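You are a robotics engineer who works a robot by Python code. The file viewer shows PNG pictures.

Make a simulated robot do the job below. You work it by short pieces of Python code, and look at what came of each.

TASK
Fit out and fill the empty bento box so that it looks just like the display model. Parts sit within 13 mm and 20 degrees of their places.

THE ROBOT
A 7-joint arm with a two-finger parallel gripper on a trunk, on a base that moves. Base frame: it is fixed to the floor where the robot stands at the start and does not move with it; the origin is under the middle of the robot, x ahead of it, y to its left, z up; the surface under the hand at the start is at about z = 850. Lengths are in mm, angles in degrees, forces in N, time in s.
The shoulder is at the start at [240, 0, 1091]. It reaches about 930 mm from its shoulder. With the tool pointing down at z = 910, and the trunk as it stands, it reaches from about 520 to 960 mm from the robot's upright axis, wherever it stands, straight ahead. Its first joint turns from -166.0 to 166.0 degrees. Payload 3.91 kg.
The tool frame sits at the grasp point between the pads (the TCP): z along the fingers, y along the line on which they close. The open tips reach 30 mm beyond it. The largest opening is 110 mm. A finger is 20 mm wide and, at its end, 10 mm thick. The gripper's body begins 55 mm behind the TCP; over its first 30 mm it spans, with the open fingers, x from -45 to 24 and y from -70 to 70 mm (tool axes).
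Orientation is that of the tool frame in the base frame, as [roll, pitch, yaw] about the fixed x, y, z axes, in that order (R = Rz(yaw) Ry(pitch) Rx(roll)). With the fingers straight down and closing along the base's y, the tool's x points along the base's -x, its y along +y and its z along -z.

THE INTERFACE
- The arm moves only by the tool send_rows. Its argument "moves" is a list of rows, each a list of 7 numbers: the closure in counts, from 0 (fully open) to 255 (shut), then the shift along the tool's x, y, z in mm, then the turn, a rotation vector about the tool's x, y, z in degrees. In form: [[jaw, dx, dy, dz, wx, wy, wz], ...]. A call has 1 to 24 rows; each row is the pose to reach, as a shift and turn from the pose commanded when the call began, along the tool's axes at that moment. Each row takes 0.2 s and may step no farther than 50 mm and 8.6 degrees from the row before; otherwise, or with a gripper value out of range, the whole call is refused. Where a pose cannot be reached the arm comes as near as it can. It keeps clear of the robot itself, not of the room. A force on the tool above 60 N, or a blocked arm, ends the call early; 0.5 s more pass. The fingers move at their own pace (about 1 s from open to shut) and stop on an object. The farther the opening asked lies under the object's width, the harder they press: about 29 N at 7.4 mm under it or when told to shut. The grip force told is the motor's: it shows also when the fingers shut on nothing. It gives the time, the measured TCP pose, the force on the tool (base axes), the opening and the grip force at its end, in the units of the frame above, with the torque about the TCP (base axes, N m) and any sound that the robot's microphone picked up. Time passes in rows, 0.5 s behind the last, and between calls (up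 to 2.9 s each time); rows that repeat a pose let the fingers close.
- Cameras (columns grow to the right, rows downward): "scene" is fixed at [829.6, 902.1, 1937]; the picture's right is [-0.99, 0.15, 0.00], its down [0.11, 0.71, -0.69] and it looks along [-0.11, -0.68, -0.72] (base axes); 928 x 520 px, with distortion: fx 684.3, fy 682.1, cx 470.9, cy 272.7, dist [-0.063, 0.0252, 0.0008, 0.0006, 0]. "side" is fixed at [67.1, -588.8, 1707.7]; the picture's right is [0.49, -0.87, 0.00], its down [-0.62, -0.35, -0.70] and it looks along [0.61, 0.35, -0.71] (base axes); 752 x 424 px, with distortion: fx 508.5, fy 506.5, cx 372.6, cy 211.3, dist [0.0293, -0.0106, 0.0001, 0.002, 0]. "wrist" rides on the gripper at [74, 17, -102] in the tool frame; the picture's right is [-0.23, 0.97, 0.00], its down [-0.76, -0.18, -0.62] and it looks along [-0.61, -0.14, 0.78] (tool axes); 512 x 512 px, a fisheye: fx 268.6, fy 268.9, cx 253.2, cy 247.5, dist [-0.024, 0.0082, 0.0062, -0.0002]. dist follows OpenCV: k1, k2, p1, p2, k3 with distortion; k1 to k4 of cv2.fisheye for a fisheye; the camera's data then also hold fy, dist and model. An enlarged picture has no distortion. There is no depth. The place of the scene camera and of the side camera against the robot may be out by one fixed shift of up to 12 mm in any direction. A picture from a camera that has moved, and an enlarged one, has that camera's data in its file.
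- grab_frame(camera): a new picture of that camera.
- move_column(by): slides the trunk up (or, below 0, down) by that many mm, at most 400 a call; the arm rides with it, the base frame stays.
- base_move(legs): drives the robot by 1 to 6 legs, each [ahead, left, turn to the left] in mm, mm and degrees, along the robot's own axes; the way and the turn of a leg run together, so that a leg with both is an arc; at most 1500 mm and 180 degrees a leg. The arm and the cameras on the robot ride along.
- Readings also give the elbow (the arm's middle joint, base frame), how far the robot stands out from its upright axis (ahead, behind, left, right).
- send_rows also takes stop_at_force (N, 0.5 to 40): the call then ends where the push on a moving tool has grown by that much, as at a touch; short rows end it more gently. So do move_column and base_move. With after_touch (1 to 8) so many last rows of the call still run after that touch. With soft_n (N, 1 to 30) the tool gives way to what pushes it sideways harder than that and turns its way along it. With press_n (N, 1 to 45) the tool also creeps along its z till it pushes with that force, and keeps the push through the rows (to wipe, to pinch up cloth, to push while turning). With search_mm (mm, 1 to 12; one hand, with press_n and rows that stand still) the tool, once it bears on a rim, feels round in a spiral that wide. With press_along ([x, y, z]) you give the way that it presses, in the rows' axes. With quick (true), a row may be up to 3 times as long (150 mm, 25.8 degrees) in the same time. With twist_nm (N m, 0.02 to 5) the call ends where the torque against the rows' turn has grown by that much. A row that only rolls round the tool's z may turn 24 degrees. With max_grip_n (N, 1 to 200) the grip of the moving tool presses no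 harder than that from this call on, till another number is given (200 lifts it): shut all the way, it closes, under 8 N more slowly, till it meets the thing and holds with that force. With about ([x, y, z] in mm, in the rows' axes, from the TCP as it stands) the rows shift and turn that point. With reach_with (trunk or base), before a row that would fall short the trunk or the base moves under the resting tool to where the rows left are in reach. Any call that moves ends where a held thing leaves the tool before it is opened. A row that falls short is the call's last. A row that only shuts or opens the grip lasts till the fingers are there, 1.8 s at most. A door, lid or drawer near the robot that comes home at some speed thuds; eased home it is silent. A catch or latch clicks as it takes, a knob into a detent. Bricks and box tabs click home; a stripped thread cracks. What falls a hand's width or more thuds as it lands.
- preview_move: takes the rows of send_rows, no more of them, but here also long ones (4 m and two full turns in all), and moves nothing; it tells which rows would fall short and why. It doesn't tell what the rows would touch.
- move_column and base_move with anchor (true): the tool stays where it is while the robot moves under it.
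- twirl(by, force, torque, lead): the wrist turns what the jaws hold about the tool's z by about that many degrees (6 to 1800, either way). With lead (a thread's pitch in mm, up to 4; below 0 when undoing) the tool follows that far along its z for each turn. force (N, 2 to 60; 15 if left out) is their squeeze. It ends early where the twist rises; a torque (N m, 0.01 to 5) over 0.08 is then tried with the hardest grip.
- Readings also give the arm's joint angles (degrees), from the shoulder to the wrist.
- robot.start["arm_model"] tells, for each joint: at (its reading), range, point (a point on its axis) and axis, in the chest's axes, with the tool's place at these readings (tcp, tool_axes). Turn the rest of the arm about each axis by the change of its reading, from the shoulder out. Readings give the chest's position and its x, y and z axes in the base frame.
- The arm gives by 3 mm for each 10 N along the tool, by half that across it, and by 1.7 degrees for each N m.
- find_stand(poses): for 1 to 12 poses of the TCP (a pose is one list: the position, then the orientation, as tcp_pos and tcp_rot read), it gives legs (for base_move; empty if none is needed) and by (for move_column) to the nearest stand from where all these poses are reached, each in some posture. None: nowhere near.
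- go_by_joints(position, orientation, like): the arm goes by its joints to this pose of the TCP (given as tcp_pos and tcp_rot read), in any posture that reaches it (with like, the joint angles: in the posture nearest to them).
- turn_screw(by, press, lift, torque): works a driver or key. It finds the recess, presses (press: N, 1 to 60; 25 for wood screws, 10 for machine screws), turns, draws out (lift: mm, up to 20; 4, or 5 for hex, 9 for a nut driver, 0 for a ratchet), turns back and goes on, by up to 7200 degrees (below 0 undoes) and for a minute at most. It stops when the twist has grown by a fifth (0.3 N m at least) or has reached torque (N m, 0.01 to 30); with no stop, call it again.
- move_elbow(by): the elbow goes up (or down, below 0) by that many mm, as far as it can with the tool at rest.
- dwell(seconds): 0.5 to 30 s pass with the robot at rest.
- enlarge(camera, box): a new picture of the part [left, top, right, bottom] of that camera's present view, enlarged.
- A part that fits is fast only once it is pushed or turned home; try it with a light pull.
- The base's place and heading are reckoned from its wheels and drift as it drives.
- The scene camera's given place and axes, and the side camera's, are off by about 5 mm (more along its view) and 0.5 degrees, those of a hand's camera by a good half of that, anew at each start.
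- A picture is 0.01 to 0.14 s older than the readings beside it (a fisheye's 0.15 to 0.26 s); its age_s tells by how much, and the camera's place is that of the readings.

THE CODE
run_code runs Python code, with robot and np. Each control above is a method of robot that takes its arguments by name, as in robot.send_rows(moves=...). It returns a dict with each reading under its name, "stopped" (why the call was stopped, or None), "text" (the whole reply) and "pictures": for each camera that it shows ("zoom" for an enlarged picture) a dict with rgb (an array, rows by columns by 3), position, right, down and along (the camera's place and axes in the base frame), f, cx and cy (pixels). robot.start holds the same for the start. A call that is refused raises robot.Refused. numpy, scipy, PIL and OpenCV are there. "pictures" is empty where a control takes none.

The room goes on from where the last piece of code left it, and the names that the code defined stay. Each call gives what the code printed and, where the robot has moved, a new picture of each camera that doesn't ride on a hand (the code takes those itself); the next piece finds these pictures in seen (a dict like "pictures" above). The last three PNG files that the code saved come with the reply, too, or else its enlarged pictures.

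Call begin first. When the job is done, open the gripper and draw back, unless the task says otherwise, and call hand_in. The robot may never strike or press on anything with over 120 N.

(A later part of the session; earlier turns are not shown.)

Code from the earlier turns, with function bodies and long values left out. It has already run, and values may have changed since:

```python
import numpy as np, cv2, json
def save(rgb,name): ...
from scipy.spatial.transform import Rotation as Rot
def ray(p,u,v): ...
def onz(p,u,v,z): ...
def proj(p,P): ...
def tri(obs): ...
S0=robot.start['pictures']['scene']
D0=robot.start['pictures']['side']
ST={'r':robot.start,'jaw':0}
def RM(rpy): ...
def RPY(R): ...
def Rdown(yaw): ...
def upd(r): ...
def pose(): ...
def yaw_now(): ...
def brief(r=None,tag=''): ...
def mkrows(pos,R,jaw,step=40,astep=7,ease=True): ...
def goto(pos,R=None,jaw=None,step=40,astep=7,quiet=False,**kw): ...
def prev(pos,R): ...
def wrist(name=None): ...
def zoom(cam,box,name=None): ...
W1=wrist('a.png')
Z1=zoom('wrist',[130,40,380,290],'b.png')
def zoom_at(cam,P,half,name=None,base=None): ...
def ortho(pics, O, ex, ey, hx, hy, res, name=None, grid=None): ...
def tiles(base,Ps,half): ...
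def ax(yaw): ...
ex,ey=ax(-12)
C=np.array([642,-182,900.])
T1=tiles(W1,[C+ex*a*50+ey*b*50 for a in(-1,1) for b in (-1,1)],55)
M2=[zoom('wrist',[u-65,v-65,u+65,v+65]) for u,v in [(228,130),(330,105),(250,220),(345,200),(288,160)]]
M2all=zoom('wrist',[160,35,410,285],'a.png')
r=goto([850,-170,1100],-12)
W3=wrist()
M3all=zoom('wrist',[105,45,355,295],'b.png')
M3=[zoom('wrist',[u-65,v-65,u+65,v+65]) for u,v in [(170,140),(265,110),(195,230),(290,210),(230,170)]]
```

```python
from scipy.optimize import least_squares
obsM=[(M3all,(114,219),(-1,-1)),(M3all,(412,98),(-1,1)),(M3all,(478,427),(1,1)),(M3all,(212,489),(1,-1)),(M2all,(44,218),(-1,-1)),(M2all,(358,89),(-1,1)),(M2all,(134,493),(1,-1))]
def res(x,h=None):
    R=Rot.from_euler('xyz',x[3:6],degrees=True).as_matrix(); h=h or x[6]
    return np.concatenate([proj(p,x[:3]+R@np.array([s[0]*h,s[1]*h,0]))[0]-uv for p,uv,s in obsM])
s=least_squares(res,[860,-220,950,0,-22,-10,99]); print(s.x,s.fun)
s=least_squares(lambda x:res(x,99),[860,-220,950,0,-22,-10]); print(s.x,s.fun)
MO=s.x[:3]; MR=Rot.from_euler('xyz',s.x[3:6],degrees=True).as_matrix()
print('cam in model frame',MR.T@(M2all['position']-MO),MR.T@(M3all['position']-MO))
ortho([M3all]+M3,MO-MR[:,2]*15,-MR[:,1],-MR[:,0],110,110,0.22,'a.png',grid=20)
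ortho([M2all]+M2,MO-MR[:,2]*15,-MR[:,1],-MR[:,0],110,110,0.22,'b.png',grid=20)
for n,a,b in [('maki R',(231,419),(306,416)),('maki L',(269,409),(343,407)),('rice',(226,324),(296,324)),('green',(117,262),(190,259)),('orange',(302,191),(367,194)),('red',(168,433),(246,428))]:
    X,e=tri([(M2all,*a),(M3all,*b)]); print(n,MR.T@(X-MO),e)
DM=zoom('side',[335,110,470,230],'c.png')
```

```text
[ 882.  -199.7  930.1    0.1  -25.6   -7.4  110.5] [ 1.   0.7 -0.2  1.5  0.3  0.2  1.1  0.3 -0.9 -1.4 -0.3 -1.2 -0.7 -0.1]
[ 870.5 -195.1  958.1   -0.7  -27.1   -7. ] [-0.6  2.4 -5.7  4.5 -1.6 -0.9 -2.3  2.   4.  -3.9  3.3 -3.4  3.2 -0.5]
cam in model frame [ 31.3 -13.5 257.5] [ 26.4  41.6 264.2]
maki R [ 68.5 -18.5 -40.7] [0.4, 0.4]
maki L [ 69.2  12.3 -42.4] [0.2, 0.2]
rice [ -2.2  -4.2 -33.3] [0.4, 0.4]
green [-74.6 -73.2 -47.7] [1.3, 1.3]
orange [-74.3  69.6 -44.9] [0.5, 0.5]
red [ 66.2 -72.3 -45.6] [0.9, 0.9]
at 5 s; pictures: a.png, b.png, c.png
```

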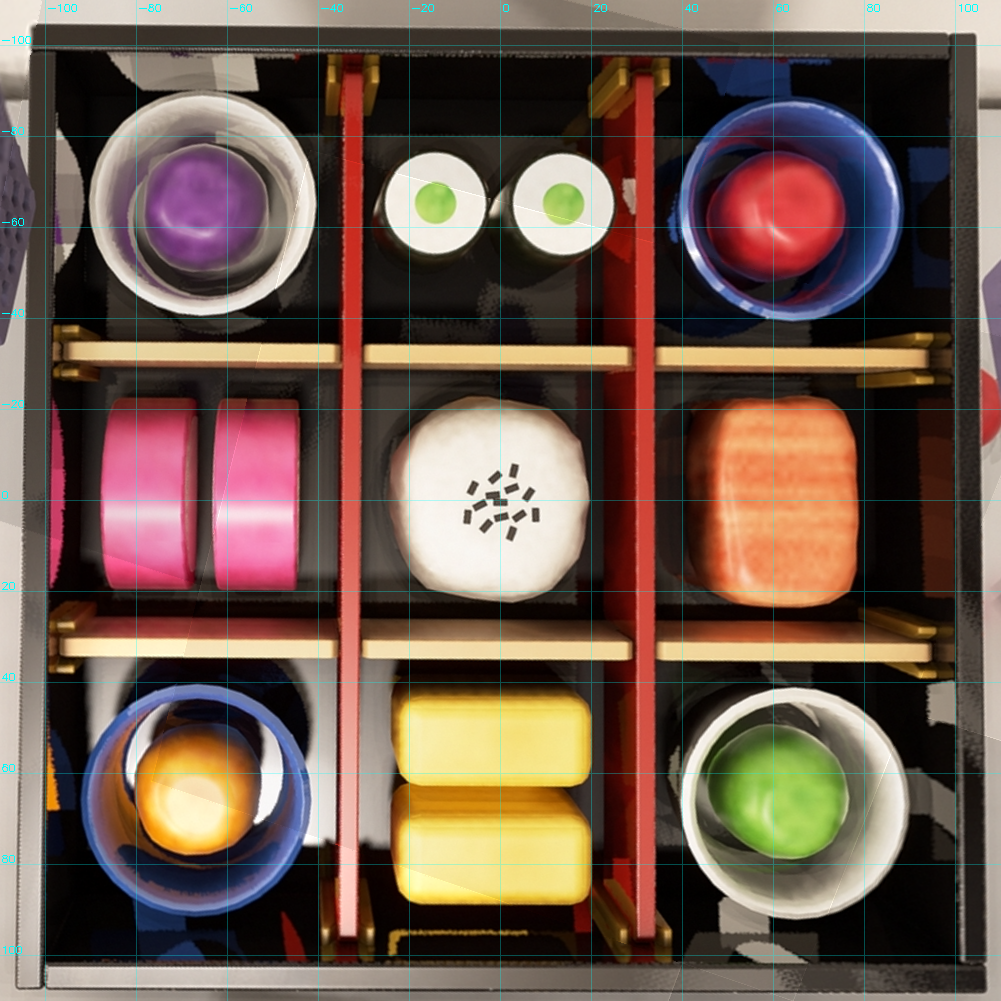

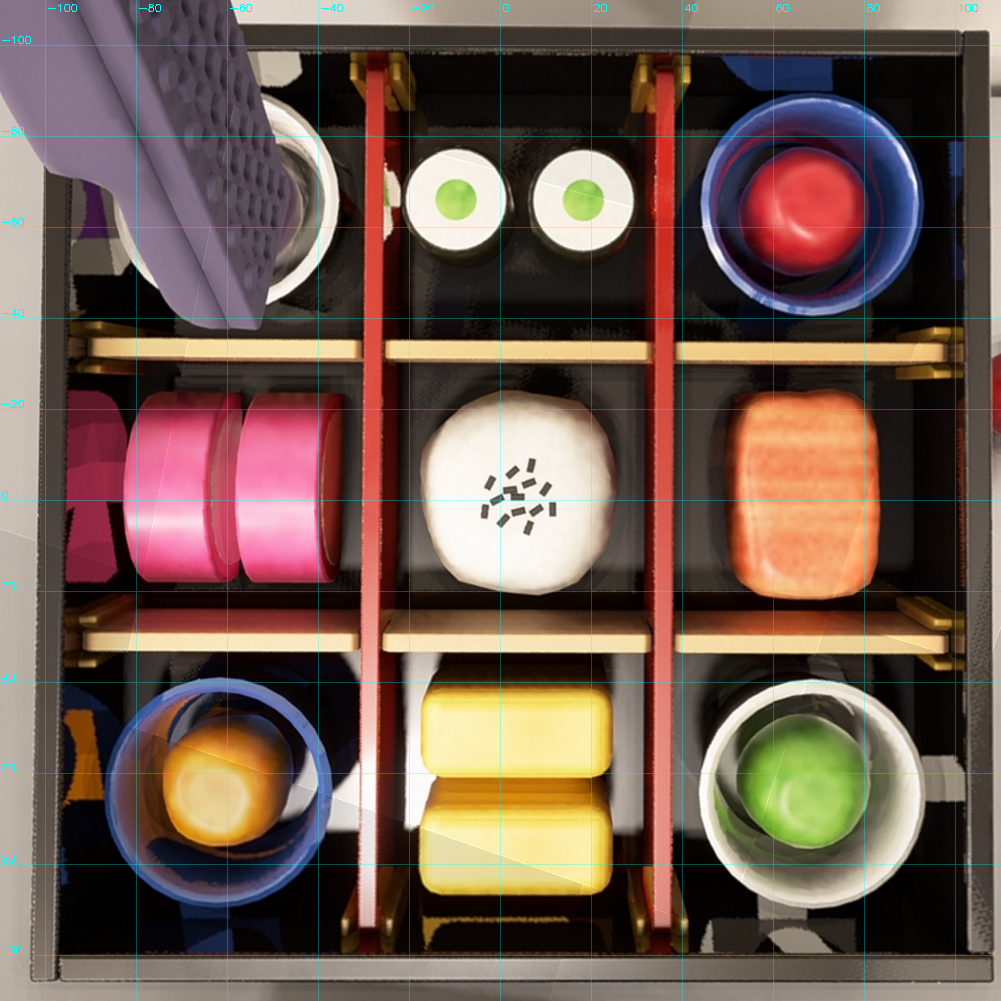

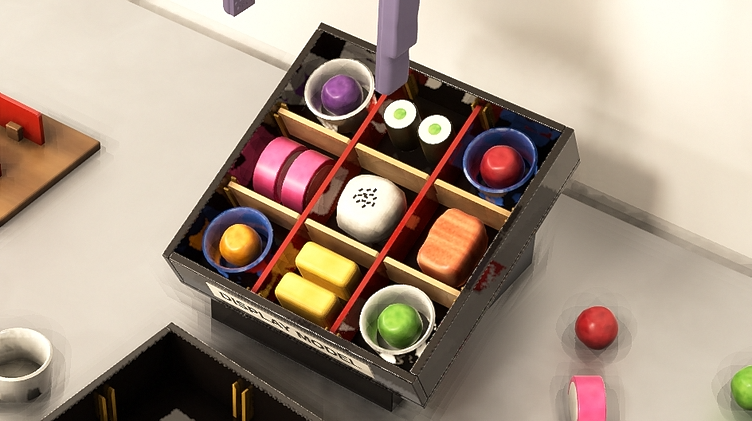

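```python
def settle(t=0.6):
    return upd(robot.dwell(seconds=t))
settle(1.0); brief()
p=wrist(); print(p['position'],W3['position'])
# track the commanded pose
ST['cmd']=pose()
def mkrows(pos,R,jaw,step=40,astep=7,ease=True):
    p0,R0=ST['cmd']
    d=R0.T@(np.array(pos,float)-p0); w=np.degrees(Rot.from_matrix(R0.T@R).as_rotvec())
    n=max(1,int(np.ceil(max(np.linalg.norm(d)/step,np.linalg.norm(w)/astep))))
    s=np.arange(1,n+1)/n
    if ease and n>=2:
        wts=np.array([0.45]+[1.]*(n)+[0.4]) if n>2 else np.array([0.5,1,0.5])
        s=np.cumsum(wts)/wts.sum()
    return [[jaw]+list(map(float,d*t))+list(map(float,w*t)) for t in s]
def send(rows,**kw):
    p0,R0=ST['cmd']
    r=upd(robot.send_rows(moves=rows,**kw))
    l=np.array(rows[-1]); ST['jaw']=rows[-1][0]
    pc=p0+R0@l[1:4]; Rc=R0@Rot.from_rotvec(np.radians(l[4:7])).as_matrix()
    pm,Rm=pose()
    if r['stopped'] or np.linalg.norm(pm-pc)>8 or any(k in kw for k in ('press_n','soft_n')):
        ST['cmd']=(pm,Rm if (np.degrees(Rot.from_matrix(Rm.T@Rc).magnitude())>1.5) else Rc); ST['rebased']=True
    else: ST['cmd']=(pc,Rc); ST['rebased']=False
    return r
def goto(pos,R=None,jaw=None,step=40,astep=7,quiet=False,hold=0,**kw):
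    if R is None: R=ST['cmd'][1]
    elif np.isscalar(R): R=Rdown(R)
    if jaw is None: jaw=ST['jaw']
    for _ in range(8):
        rows=mkrows(pos,R,jaw,step,astep); rows=rows+[rows[-1]]*hold
        r=send(rows[:24],**kw)
        if r['stopped'] or ST['rebased'] or len(rows)<=24: break
    if not quiet or r['stopped'] or ST['rebased']: brief(r,'REBASED' if ST['rebased'] else '')
    return r
def greendot(z):
    im=z['rgb'].astype(float); g=(im[...,1]-im[...,2]>45)&(im[...,1]>im[...,0]+10)
    n,lab,st,cen=cv2.connectedComponentsWithStats(g.astype(np.uint8))
    best=None
    for i in range(1,n):
        if st[i,4]<60: continue
        m=(lab==i).astype(np.uint8); ring=cv2.dilate(m,np.ones((13,13)))-cv2.dilate(m,np.ones((7,7)))
        wh=im[ring>0].min(1).mean()
        if wh>130:
            dd=np.hypot(*(cen[i]-256))
            if best is None or dd<best[0]: best=(dd,cen[i])
    return None if best is None else best[1]
FEAT={'m1':np.array([725,-390,880.]),'m2':np.array([513,-320,880.])}
CAL=[]
def calview():
    settle(0.7); b=wrist(); pm,Rm=pose(); pc,Rc=ST['cmd']; o={}
    for k,P in FEAT.items():
        u,v=proj(b,P)[0]
        if not(45<u<467 and 45<v<300): continue
        z=zoom_at('wrist',P,40,base=b); c=greendot(z)
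        if c is not None: o[k]=(z,c)
    CAL.append(dict(b=b,pm=pm,Rm=Rm,pc=pc,Rc=Rc,o=o))
    Rcam=np.stack([b['right'],b['down'],b['along']],1)
    print('meas-cmd',pm-pc,np.round(np.degrees(Rot.from_matrix(Rc.T@Rm).as_rotvec()),2).tolist(),'cam in cmd',Rc.T@(b['position']-pc),'cam in meas',Rm.T@(b['position']-pm),{k:onz(z,*c,880) for k,(z,c) in o.items()})
for P,y in [([700,-300,1100],-12),([600,-350,1060],-12),([620,-350,1020],-55),([640,-360,1020],-102),([640,-420,1060],-102),([700,-370,990],-102),([720,-385,980],-50),([720,-385,980],-12),([560,-330,980],-12),([560,-330,980],20)]:
    r=goto(P,y,quiet=True)
    if r['stopped'] or ST['rebased']: break
    calview()
```

```text
pos [848.6, -169.4, 1102.1] yaw -12.0 tilt 0.2 F [-0.1, -0.6, -0.4] gap 109.9 gf 0.0 stopped None ['mean force: [-0.1, 0.21, 0.07]']
[ 779.8 -138.3 1204.3] [ 780.1 -138.8 1204.9]
meas-cmd [2.2 1.8 0.4] [0.3, 0.1, -0.0] cam in cmd [  71.2   20.  -101.7] cam in meas [  73.2   17.3 -101.3] {'m1': array([ 725.3, -387.5,  880. ])}
meas-cmd [ 1.7  1.  -0.7] [0.3, 0.1, -0.0] cam in cmd [  71.5   20.4 -100.7] cam in meas [  73.1   18.5 -101.4] {'m1': array([ 728.2, -387.1,  880. ]), 'm2': array([ 511.2, -314.7,  880. ])}
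meas-cmd [ 1.5  1.1 -1. ] [0.2, -0.0, -0.1] cam in cmd [  74.    19.  -101.9] cam in meas [  73.9   16.9 -103. ] {'m1': array([ 726.7, -388.9,  880. ]), 'm2': array([ 509.1, -316.4,  880. ])}
REBASED pos [631.1, -355.3, 1020.3] yaw -83.1 tilt 0.2 F [0.4, -0.6, 0.2] gap 109.9 gf 0.0 stopped None ['out of reach, approached as far as the arm can: row 6 (row 6: joint 7 at its end (1 is at the shoulder); short by 3.0 mm and 5.0 degrees)', "joints allow a turn about the tool's z of: [0.0, -340.0]"]
at 15 s; pictures: scene, side, 052_zoom.png, 056_zoom.png, 057_zoom.png
```

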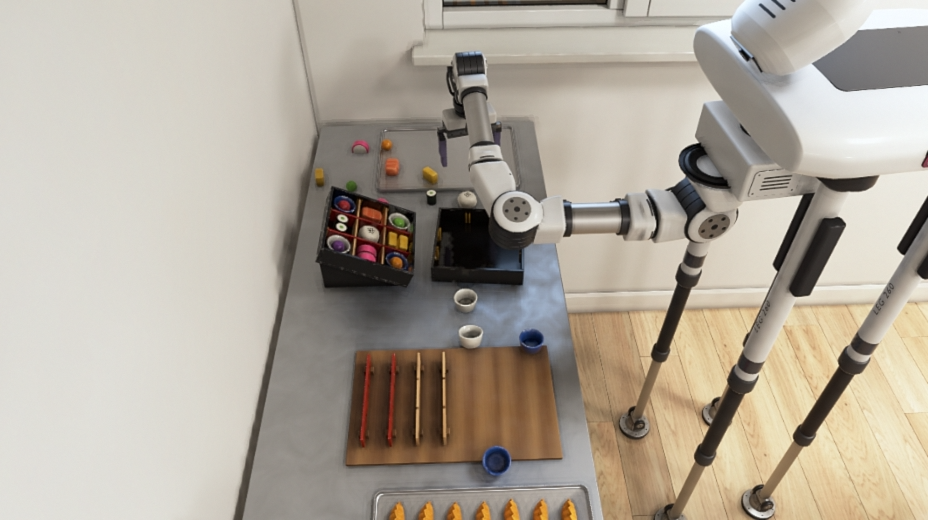

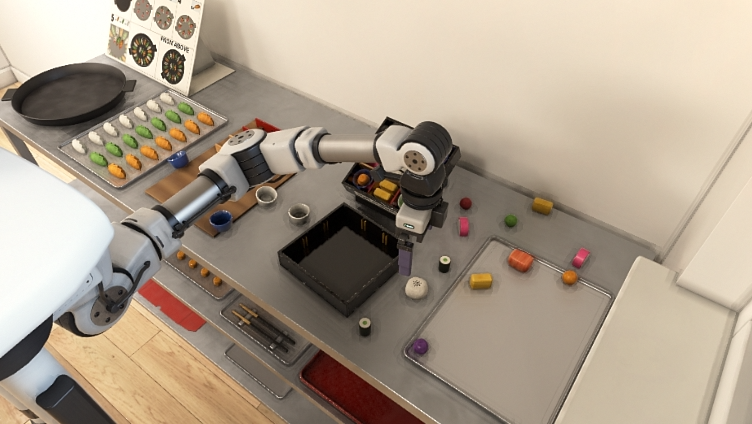

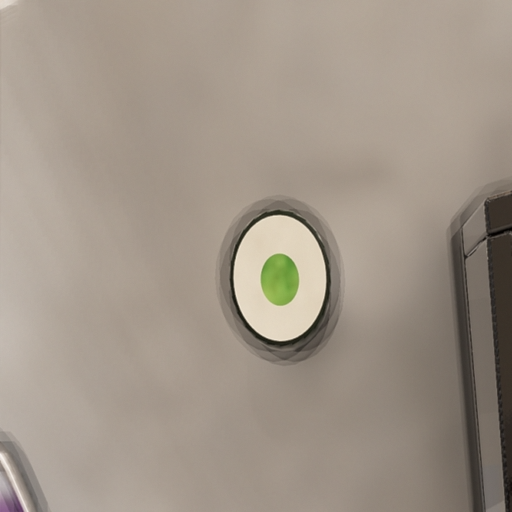

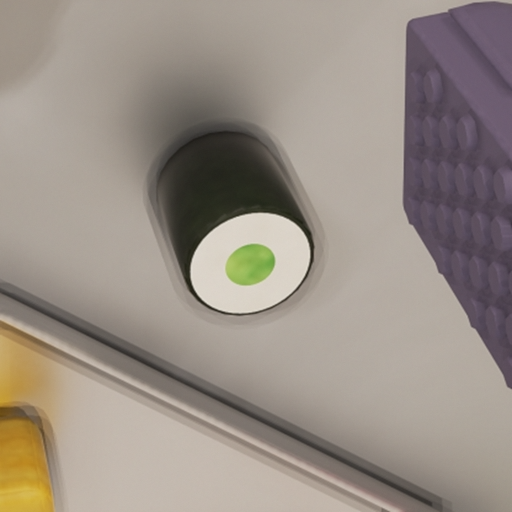

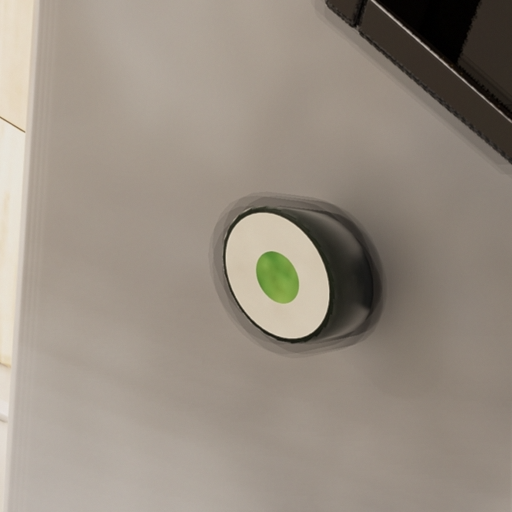

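```python
def blend(k=0.35):
    pm,Rm=pose(); pc,Rc=ST['cmd']
    ST['cmd']=(pc+k*(pm-pc), Rc@Rot.from_rotvec(k*Rot.from_matrix(Rc.T@Rm).as_rotvec()).as_matrix())
settle(0.6); ST['cmd']=pose()
for P,y in [([720,-385,990],-50),([720,-385,980],-12),([560,-330,980],-12),([560,-330,980],35),([560,-330,980],80),([640,-360,1030],80),([720,-400,1000],80),([700,-400,1000],125),([640,-380,1050],170),([560,-330,1000],170),([620,-340,1080],80)]:
    r=goto(P,y,quiet=True)
    if r['stopped'] or ST['rebased']: break
    calview()
print(ST['r']['text'])
```

```text
meas-cmd [-0.2  1.2 -0.1] [0.0, -0.3, -0.0] cam in cmd [  76.3   17.5 -102. ] cam in meas [  74.7   16.9 -102.5] {'m1': array([ 724.2, -387.4,  880. ])}
meas-cmd [ 0.2 -0.6 -0.6] [0.3, 0.0, 0.2] cam in cmd [  73.    17.7 -100.5] cam in meas [  73.4   17.5 -101.2] {'m1': array([ 725.8, -386.2,  880. ])}
meas-cmd [0.1 0.3 0.7] [0.3, 0.0, 0.2] cam in cmd [  73.4   16.3 -101.9] cam in meas [  73.5   15.2 -101.3] {'m2': array([ 511.4, -316.7,  880. ])}
meas-cmd [ 0.1 -1.2 -1.3] [0.0, 0.0, 0.0] cam in cmd [  73.7   17.7 -101.4] cam in meas [  73.1   18.7 -102.7] {'m1': array([ 730.2, -382.8,  880. ]), 'm2': array([ 510.7, -313.1,  880. ])}
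meas-cmd [ 0.  -0.7 -1. ] [0.0, -0.1, 0.2] cam in cmd [  72.9   16.3 -101.8] cam in meas [  72.1   16.2 -102.9] {'m1': array([ 728.8, -385.2,  880. ]), 'm2': array([ 510.3, -312.1,  880. ])}
meas-cmd [ 0.2  1.9 -1.8] [0.0, -0.1, 0.2] cam in cmd [  71.3   17.3 -101.6] cam in meas [  73.1   16.9 -103.5] {'m1': array([ 726.1, -383.6,  880. ]), 'm2': array([ 507.9, -310.5,  880. ])}
meas-cmd [-1.  -0.5  0.7] [0.0, -0.1, 0.2] cam in cmd [  74.1   17.7 -101.7] cam in meas [  73.3   16.5 -101.1] {'m1': array([ 723.3, -383.4,  880. ]), 'm2': array([ 505.3, -310.5,  880. ])}
meas-cmd [-2.1 -0.7  0.7] [0.1, -0.0, -0.1] cam in cmd [  73.6   18.2 -102.8] cam in meas [  74.2   16.  -102.1] {'m1': array([ 722.1, -383. ,  880. ]), 'm2': array([ 502.7, -309.4,  880. ])}
meas-cmd [ 0.5  0.6 -0.9] [-0.1, 0.2, 0.0] cam in cmd [  74.    17.2 -101.2] cam in meas [  74.    18.1 -101.8] {'m1': array([ 723. , -386.6,  880. ]), 'm2': array([ 505.9, -314.1,  880. ])}
meas-cmd [ 0.5 -0.9  1.1] [-0.1, 0.0, 0.0] cam in cmd [  74.1   16.9 -102.2] cam in meas [  73.4   16.3 -101.1] {'m2': array([ 506. , -314.3,  880. ])}
meas-cmd [-0.4 -1.1 -1.8] [-0.1, 0.1, -0.3] cam in cmd [  73.2   16.  -101. ] cam in meas [  72.1   16.4 -102.6] {'m1': array([ 725.4, -385.4,  880. ]), 'm2': array([ 508.6, -313. ,  880. ])}
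clock: 45.3
tcp_pos: [619.6, -341.1, 1078.2]
tcp_rot: [179.9, -0.1, -99.7]
force: [0.0, 0.0, -1.0]
mean force: [0.21, 0.05, 0.16]
torque: [-0.03, -0.01, 0.03]
finger_gap: 109.9
grip_force: 0.1
joint angles: [-8.1, 103.6, 78.9, 96.1, 75.0, 99.3, 9.1]
elbow: [589.6, 12.2, 1216.3]
trunk travel left (down, up): [-640.0, 43.0]
robot x, y, heading: [-0.6, 1.9, 0.1]
stands out: [691.0, 340.0, 340.0, 436.0]
chest position: [140.6, 0.3, 1126.2]
chest axes: [[1.0, 0.0, 0.0], [0.0, 1.0, 0.0], [0.0, 0.0, 1.0]]
at 45 s; pictures: scene, side, 106_zoom.png, 110_zoom.png, 111_zoom.png
```

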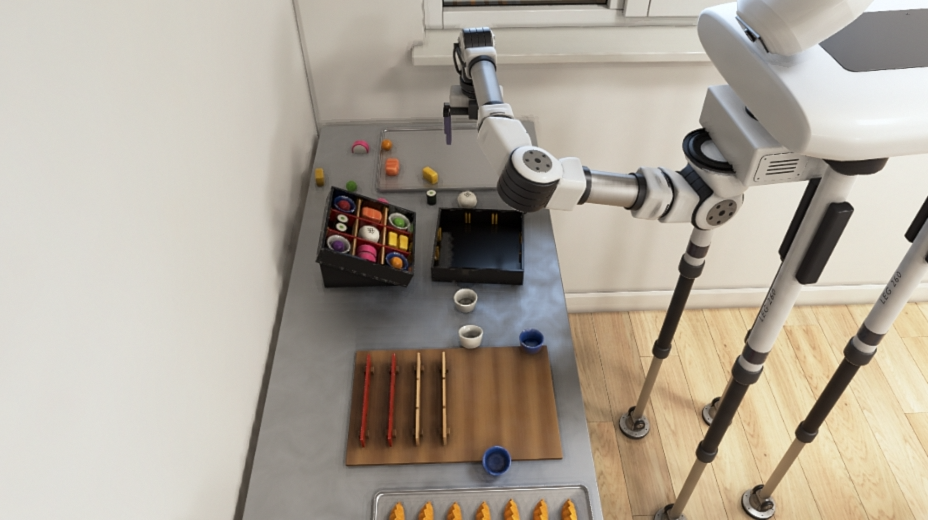

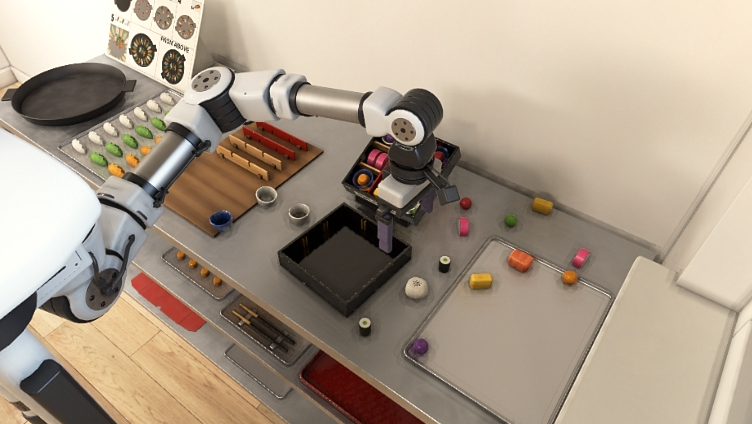

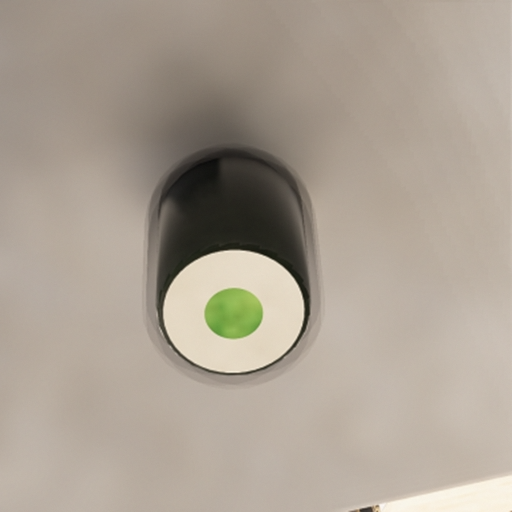

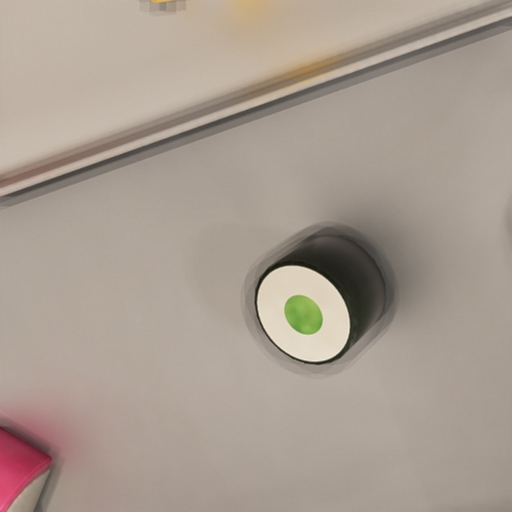

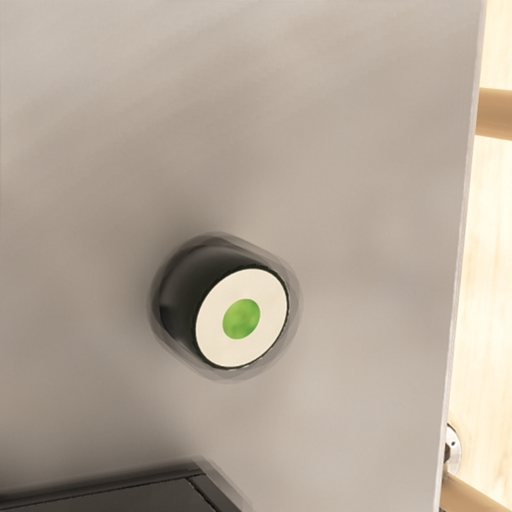

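```python
def Rc_of(p): return np.stack([p['right'],p['down'],p['along']],1).astype(float)
def setcam(p,pos,R):
    q=dict(p); q['position']=pos; q['right'],q['down'],q['along']=R[:,0],R[:,1],R[:,2]; return q
# nominal mount
Rm_n=Rot.from_matrix([c['Rm'].T@Rc_of(c['b']) for c in CAL]).mean().as_matrix(); tm_n=np.mean([c['Rm'].T@(c['b']['position']-c['pm']) for c in CAL],0)
print(tm_n,np.round(Rm_n,4).tolist())
def cams(c,mode):
    if mode=='rep': return np.array(c['b']['position'],float),Rc_of(c['b'])
    if mode=='cmd': return c['pc']+c['Rc']@tm_n, c['Rc']@Rm_n
    if mode=='meas': return c['pm']+c['Rm']@tm_n, c['Rm']@Rm_n
def resid(x,mode,cal):
    out=[]; F={'m1':x[6:9],'m2':x[9:12]}
    for c in cal:
        pos,R=cams(c,mode); pos=pos+R@Rm_n.T@x[3:6]; R=R@Rot.from_rotvec(np.radians(x[:3])).as_matrix()
        for k,(z,uv) in c['o'].items():
            o,d=ray(setcam(z,pos,R),*uv); e=F[k]-o; out.append(e-d*(e@d))
    return np.concatenate(out+[x[:3]/0.3*0.3,x[3:6]/2.5*0.3])
for mode,cal in [('rep',CAL),('meas',CAL),('cmd',CAL[3:])]:
    s=least_squares(resid,np.r_[np.zeros(6),FEAT['m1'],FEAT['m2']],args=(mode,cal))
    print(mode,np.round(s.x,2).tolist(),'rms',np.sqrt(np.mean(s.fun[:-6]**2)*1.5))
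    if mode=='rep': XC=s.x.copy()
    print(np.linalg.norm(s.fun[:-6].reshape(-1,3),axis=1))
for c in CAL: print(np.round(np.degrees(Rot.from_matrix((c['Rm']@Rm_n).T@Rc_of(c['b'])).as_rotvec()),2).tolist(),np.round(np.degrees(Rot.from_matrix((c['Rc']@Rm_n).T@Rc_of(c['b'])).as_rotvec()),2).tolist())
```

```text
[  73.4   17.  -102. ] [[-0.2276, -0.7619, -0.6064], [0.9738, -0.1785, -0.1412], [-0.0007, -0.6226, 0.7825]]
rep [-0.01, -0.04, 0.02, 0.51, -0.37, -0.4, 723.05, -385.68, 886.31, 510.76, -315.28, 887.0] rms 0.6402987180037716
[0.1 0.4 0.5 0.6 0.2 0.7 0.1 1.3 2.8 0.9 0.7 0.6 0.7 1.2 0.6 0.5 0.2 0.9 1.1 0.8 0.4 0.9 0.3]
meas [0.05, 0.06, -0.16, 0.49, -0.59, -0.58, 722.62, -386.08, 886.37, 510.31, -316.23, 886.93] rms 0.6840289907645278
[0.4 1.1 0.6 0.6 0.8 0.5 1.  0.9 2.1 1.1 0.9 0.8 0.9 1.2 0.2 0.3 1.1 1.1 0.4 0.6 0.6 1.6 1.3]
cmd [0.13, 0.09, 0.13, 0.8, -0.91, 0.0, 723.26, -386.19, 884.59, 509.81, -315.23, 885.33] rms 0.6984352945766056
[0.5 0.4 0.6 2.5 0.3 0.5 0.8 1.2 1.4 0.4 0.2 0.8 1.3 1.  0.9 0.5 1.2 0.6]
[0.01, -0.02, 0.03] [0.04, -0.27, -0.16]
[-0.03, 0.02, -0.03] [-0.01, -0.23, -0.23]
[-0.03, 0.08, -0.04] [-0.08, -0.01, -0.24]
[-0.04, -0.01, -0.08] [-0.34, 0.05, -0.04]
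[0.11, 0.11, 0.08] [0.04, -0.24, 0.05]
[0.1, 0.08, -0.01] [0.04, -0.27, -0.03]
[-0.14, -0.03, -0.04] [-0.14, -0.03, -0.04]
[0.04, 0.0, 0.01] [-0.06, -0.1, 0.18]
[0.06, -0.06, 0.03] [-0.03, -0.17, 0.2]
[0.05, 0.03, 0.03] [-0.05, -0.08, 0.2]
[-0.05, -0.1, 0.11] [-0.07, -0.11, -0.02]
[-0.01, -0.12, -0.08] [0.21, -0.07, -0.04]
[-0.06, 0.04, 0.03] [-0.03, 0.12, 0.09]
[-0.02, -0.04, -0.04] [0.1, 0.21, -0.23]
at 45 s; pictures: none, as the robot has not moved
```

```python
dR=Rot.from_rotvec(np.radians(XC[:3])).as_matrix(); dT=Rm_n.T@XC[3:6]
def fix(p):
    R=Rc_of(p); return setcam(p,np.array(p['position'],float)+R@dT,R@dR)
def wrist(name=None):
    p=fix(robot.grab_frame(camera='wrist')['pictures']['wrist'])
    if name: save(p['rgb'],name)
    return p
def zoom(cam,box,name=None):
    p=robot.enlarge(camera=cam,box=[int(round(b)) for b in box])['pictures']['zoom']
    if cam=='wrist': p=fix(p)
    if name: save(p['rgb'],name)
    return p
def go(pos,R=None,jaw=None,**kw):
    r=goto(pos,R,jaw,**kw)
    return r
def look(t=0.6):
    settle(t); blend(0.3); return wrist()
BC=np.array([640,-191,900.]); ex,ey=ax(-12.5)
def boxview():
    b=look()
    Ps=[BC+ex*a*60+ey*c*60 for a in(-1,1) for c in (-1,1)]
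    return [b]+tiles(b,Ps,60)
go([628,-215,1060],77.5); BV1=boxview()
go([650,-192,1060],-12.5); BV2=boxview()
go([640,-188,1060],167.5); BV3=boxview()
for n,V in zip('abc',(BV1,BV2,BV3)): ortho(V,BC,-ey,-ex,110,110,0.22,n+'.png',grid=20); print(V[0]['position'])
```

```text
pos [626.9, -216.3, 1060.6] yaw 77.4 tilt 0.1 F [-0.2, 0.3, -0.4] gap 109.9 gf 0.0 stopped None ["joints allow a turn about the tool's z of: [150.0, -190.0]"]
 pos [650.3, -191.6, 1059.4] yaw -12.5 tilt 0.2 F [0.3, 1.0, 0.1] gap 109.9 gf 0.0 stopped None ["joints allow a turn about the tool's z of: [60.0, -290.0]"]
 pos [639.7, -187.2, 1060.1] yaw 167.5 tilt 0.3 F [0.1, 0.4, 0.2] gap 109.9 gf 0.1 stopped None ["joints allow a turn about the tool's z of: [240.0, -110.0]"]
[ 595.2 -285.3 1162.2]
[ 580.9 -160.  1160.8]
[ 709.3 -220.4 1162. ]
at 59 s; pictures: scene, side, a.png, b.png, c.png
```

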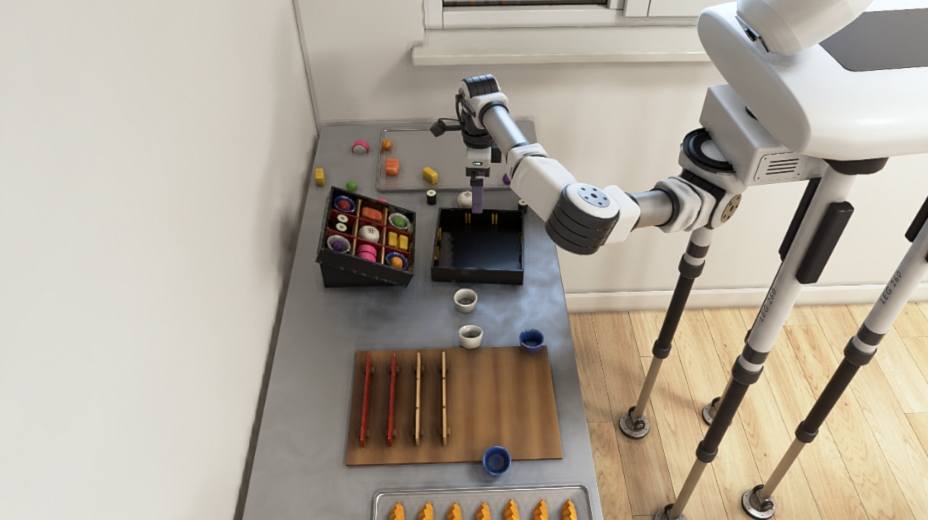

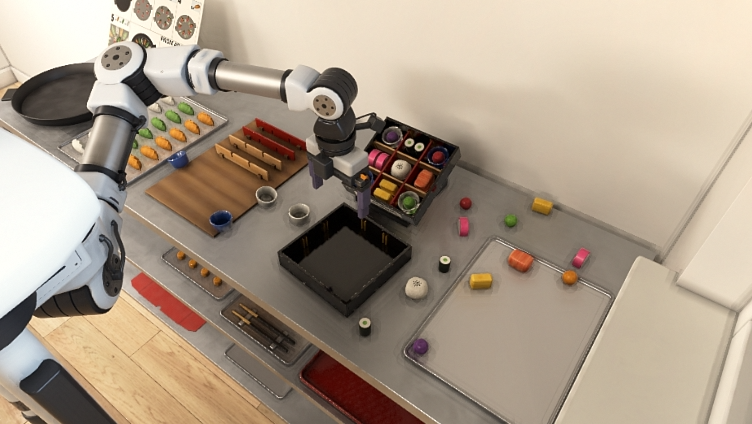

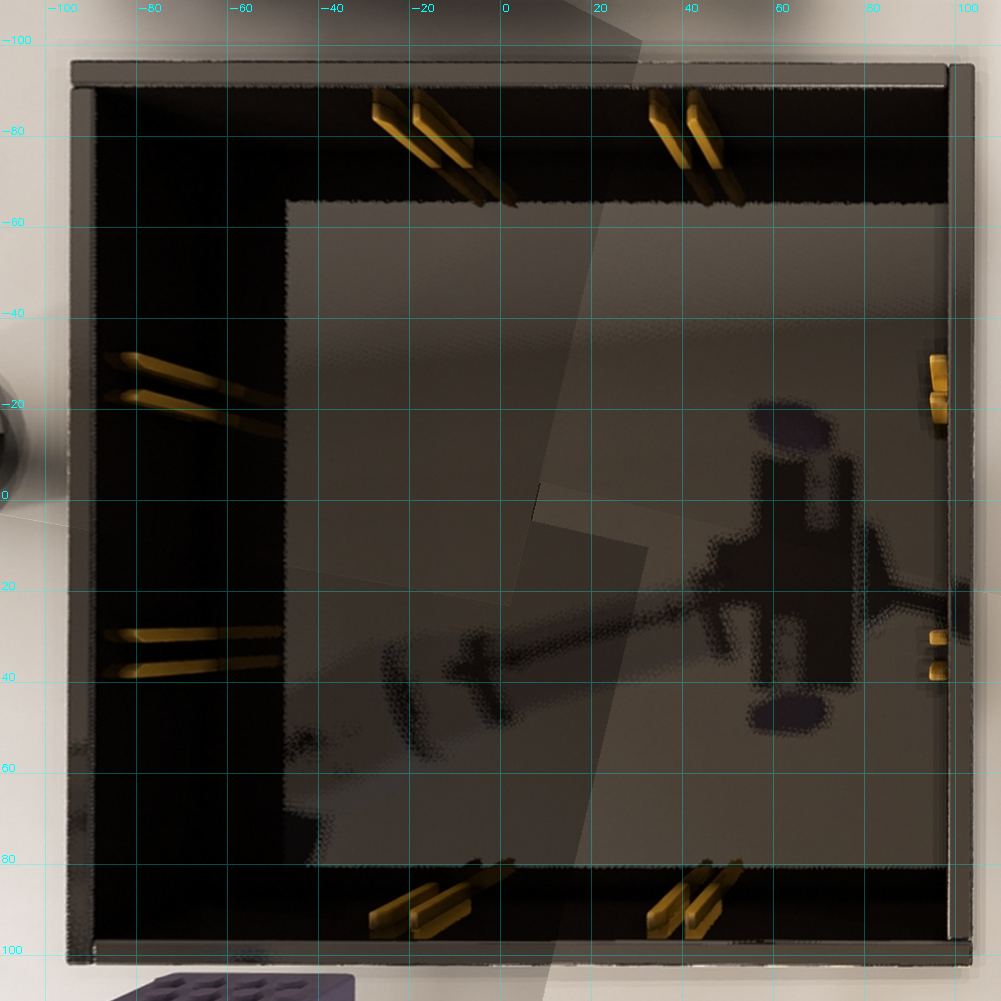

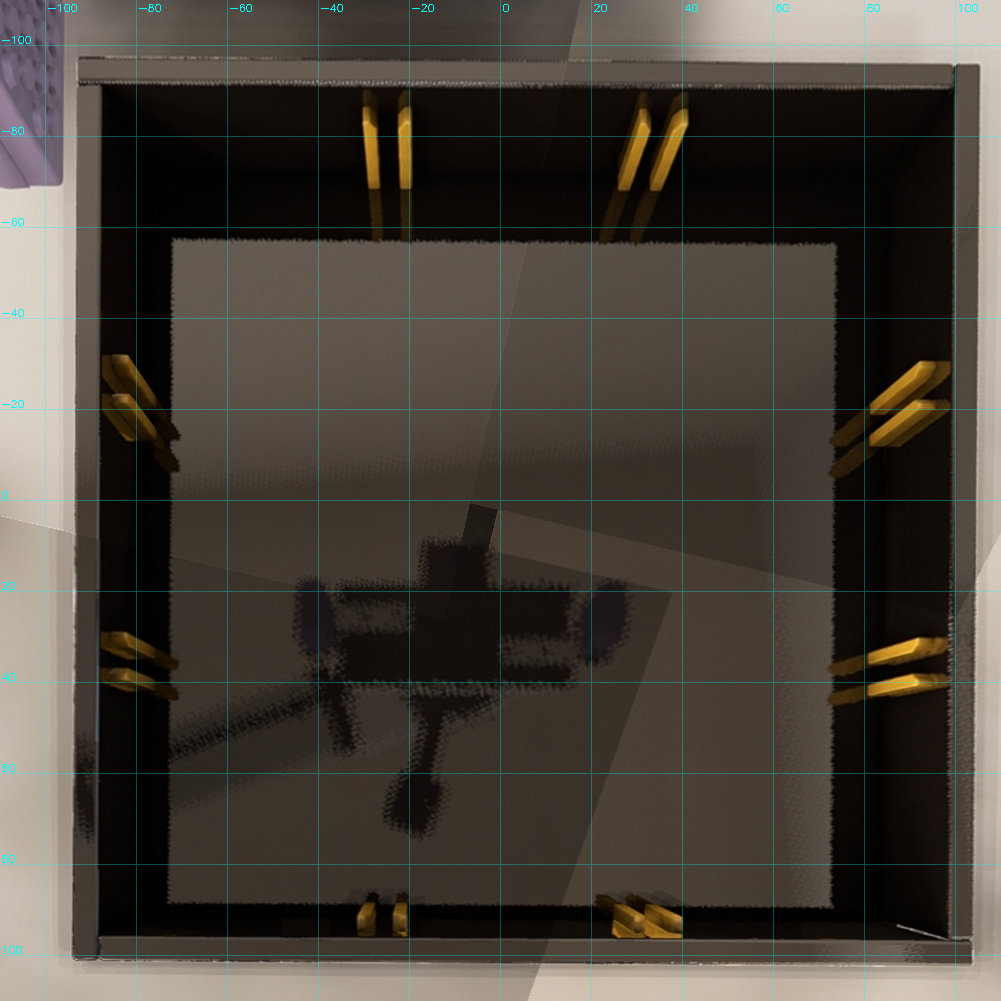

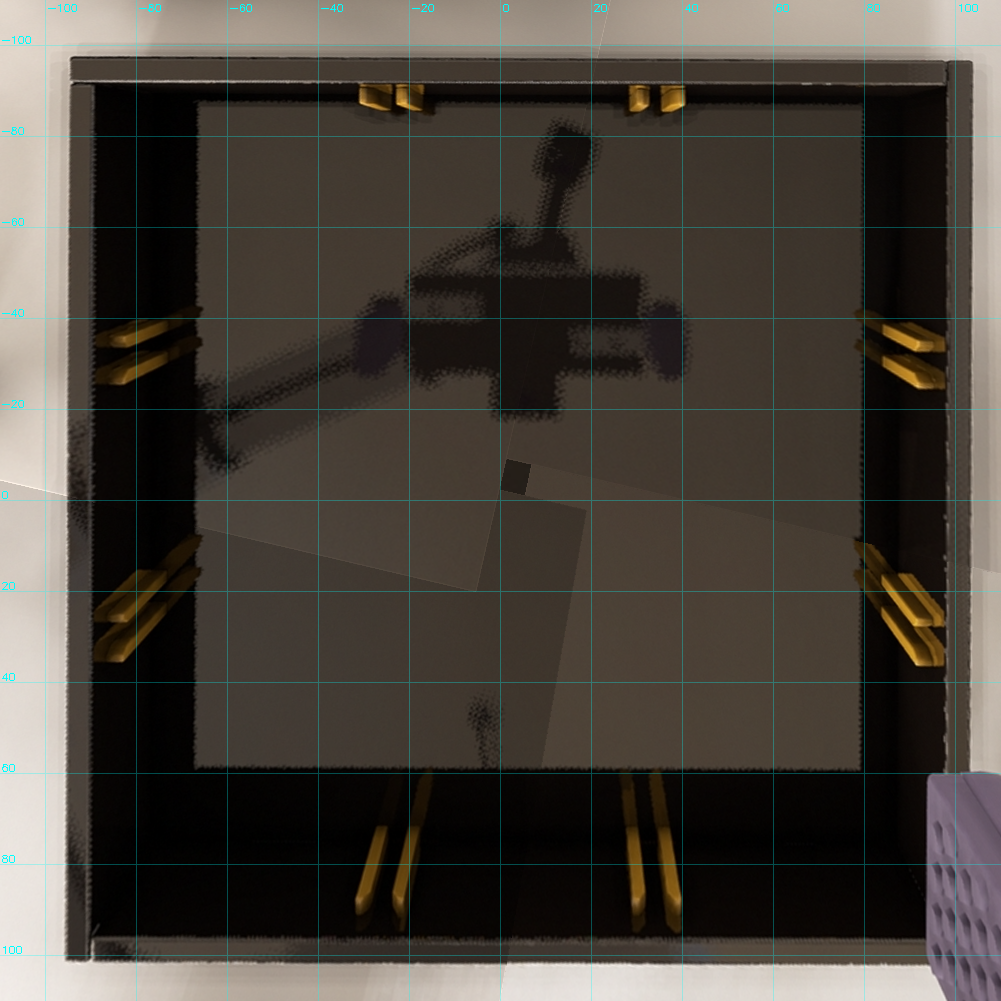

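```python
BC=BC-ey*4.9-ex*2.7; BYAW=-12.8; ex,ey=ax(BYAW); print(BC)
go([680,0,1080],80)
go([700,190,1040],-7)
b=look(); save(b['rgb'],'a.png')
DV1=[b]+tiles(b,[[790,140,880],[800,250,880],[870,130,880],[880,240,880]],50)
dx_,dy_=ax(-7)
ortho(DV1,[770,195,880],-dy_,[0,0,-1],110,40,0.2,'b.png',grid=10)
go([815,195,1040],83)
b=look()
DV2=[b]+tiles(b,[[785,130,890],[800,250,890],[875,120,890],[890,240,890]],65)
ortho(DV2,[835,190,895],-dy_,-dx_,115,100,0.22,'c.png',grid=20)
print(DV1[0]['position'],DV2[0]['position'])
```

```text
[ 636.3 -195.2  900. ]
 pos [680.2, 0.3, 1080.0] yaw 80.0 tilt 0.2 F [0.9, 0.9, 0.2] gap 109.9 gf 0.0 stopped None ["joints allow a turn about the tool's z of: [130.0, -220.0]"]
 pos [699.6, 190.8, 1038.4] yaw -7.2 tilt 0.3 F [0.4, 0.1, -0.4] gap 109.9 gf 0.0 stopped None ["joints allow a turn about the tool's z of: [10.0, -260.0]"]
 pos [813.6, 195.1, 1040.8] yaw 83.2 tilt 0.2 F [0.8, 0.2, -0.4] gap 109.9 gf 0.1 stopped None ["joints allow a turn about the tool's z of: [90.0, -260.0]"]
[ 628.8  217.7 1141.6] [ 789.9  124.9 1142.8]
at 70 s; pictures: scene, side, a.png, b.png, c.png
```

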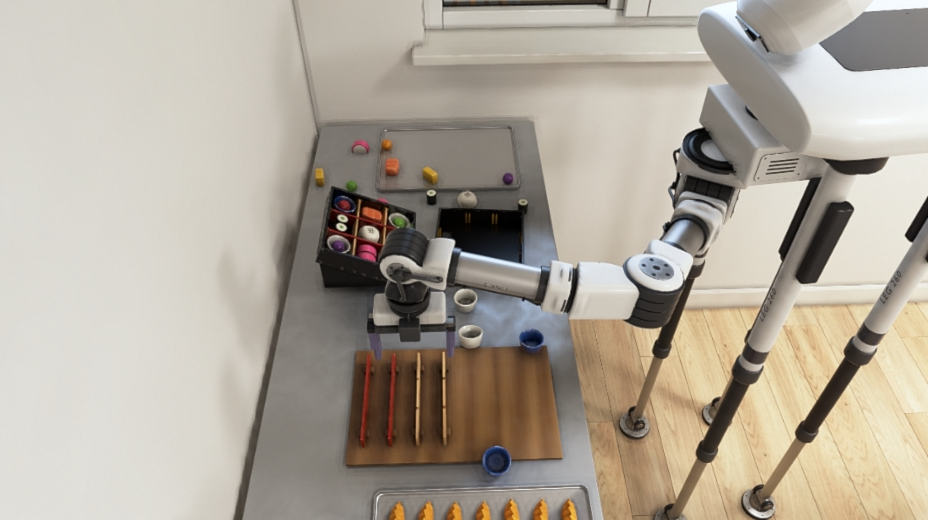

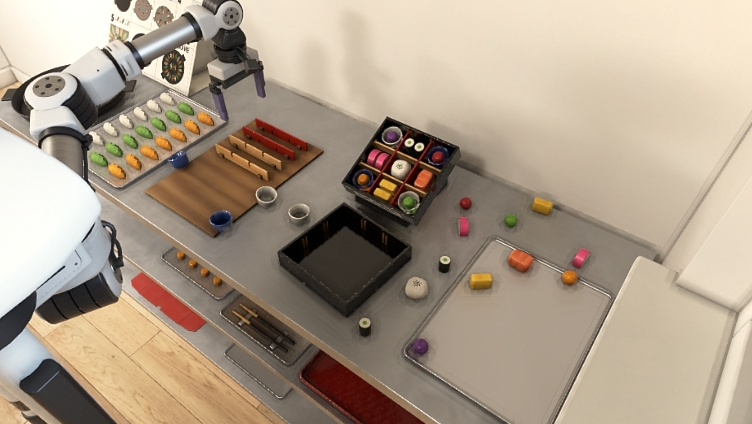

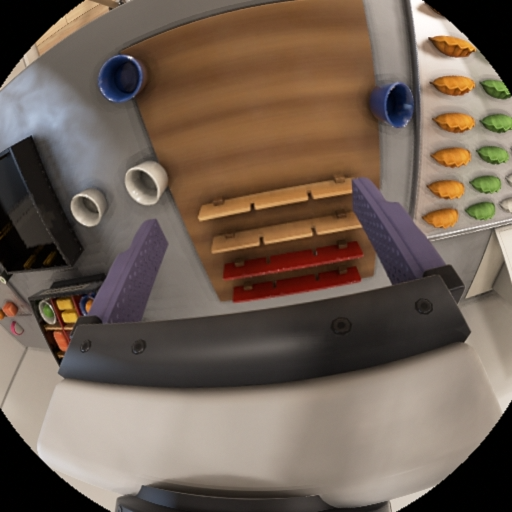

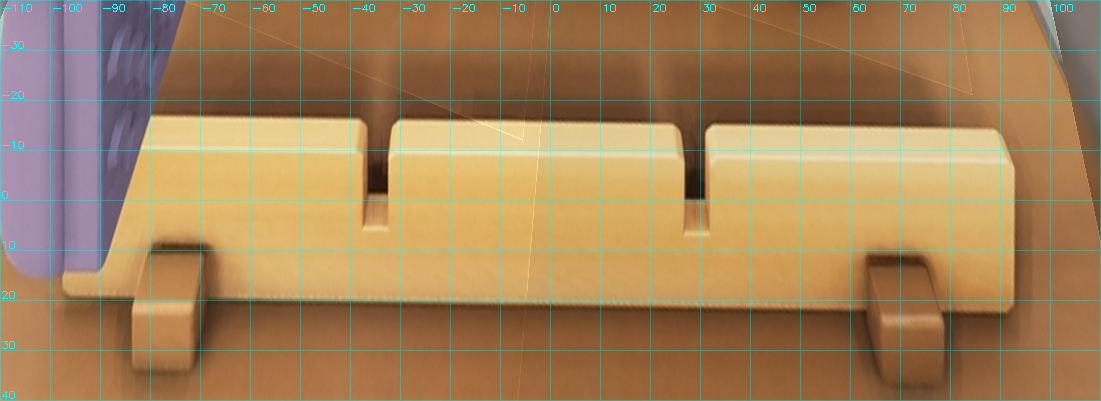

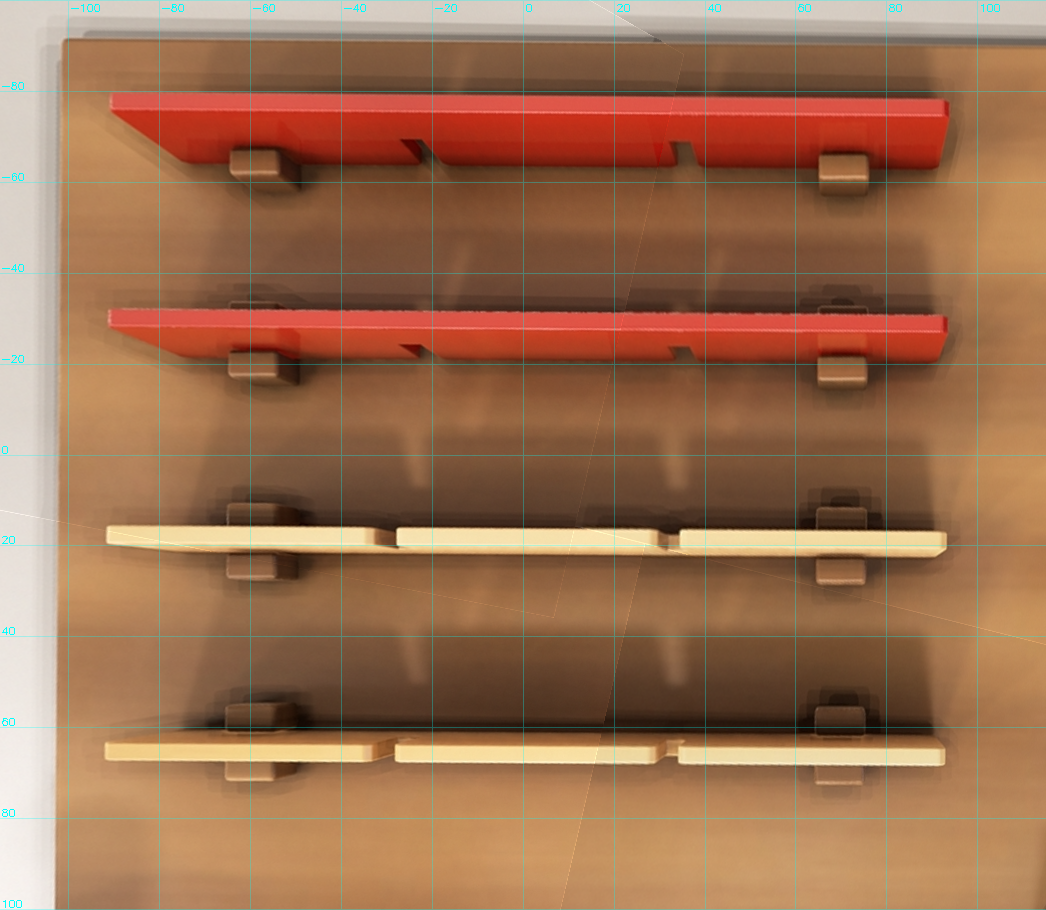

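```python
go([760,0,1110],40)
go([850,-190,1110],-7)
b=look(); MV1=[b]+tiles(b,[MO+MR@np.array([a*55,c*55,-15]) for a in (-1,1) for c in (-1,1)],60)+[zoom_at('wrist',MO,125,'a.png',base=b)]
go([700,-200,1080],-7)
b=look(); MV2=[b]+tiles(b,[MO+MR@np.array([a*55,c*55,-15]) for a in (-1,1) for c in (-1,1)],50)+[zoom_at('wrist',MO,100,'b.png',base=b)]
go([850,-300,1110],83)
b=look(); MV3=[b]+tiles(b,[MO+MR@np.array([a*55,c*55,-15]) for a in (-1,1) for c in (-1,1)],50)+[zoom_at('wrist',MO,110,'c.png',base=b)]
```

```text
pos [759.0, 0.1, 1108.2] yaw 39.7 tilt 0.2 F [0.3, -0.5, -0.6] gap 109.9 gf 0.0 stopped None ["joints allow a turn about the tool's z of: [80.0, -270.0]"]
 pos [848.2, -190.4, 1110.3] yaw -7.1 tilt 0.1 F [-0.7, 0.6, 0.7] gap 109.9 gf 0.0 stopped None ["joints allow a turn about the tool's z of: [30.0, -320.0]"]
 pos [697.9, -199.8, 1080.4] yaw -7.0 tilt 0.2 F [1.2, -0.2, 0.2] gap 109.9 gf 0.1 stopped None ["joints allow a turn about the tool's z of: [60.0, -290.0]"]
 pos [851.5, -300.2, 1108.7] yaw 82.9 tilt 0.2 F [-0.3, -0.2, -0.1] gap 109.9 gf 0.1 stopped None ["joints allow a turn about the tool's z of: [120.0, -220.0]"]
at 81 s; pictures: scene, side, a.png, b.png, c.png
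```

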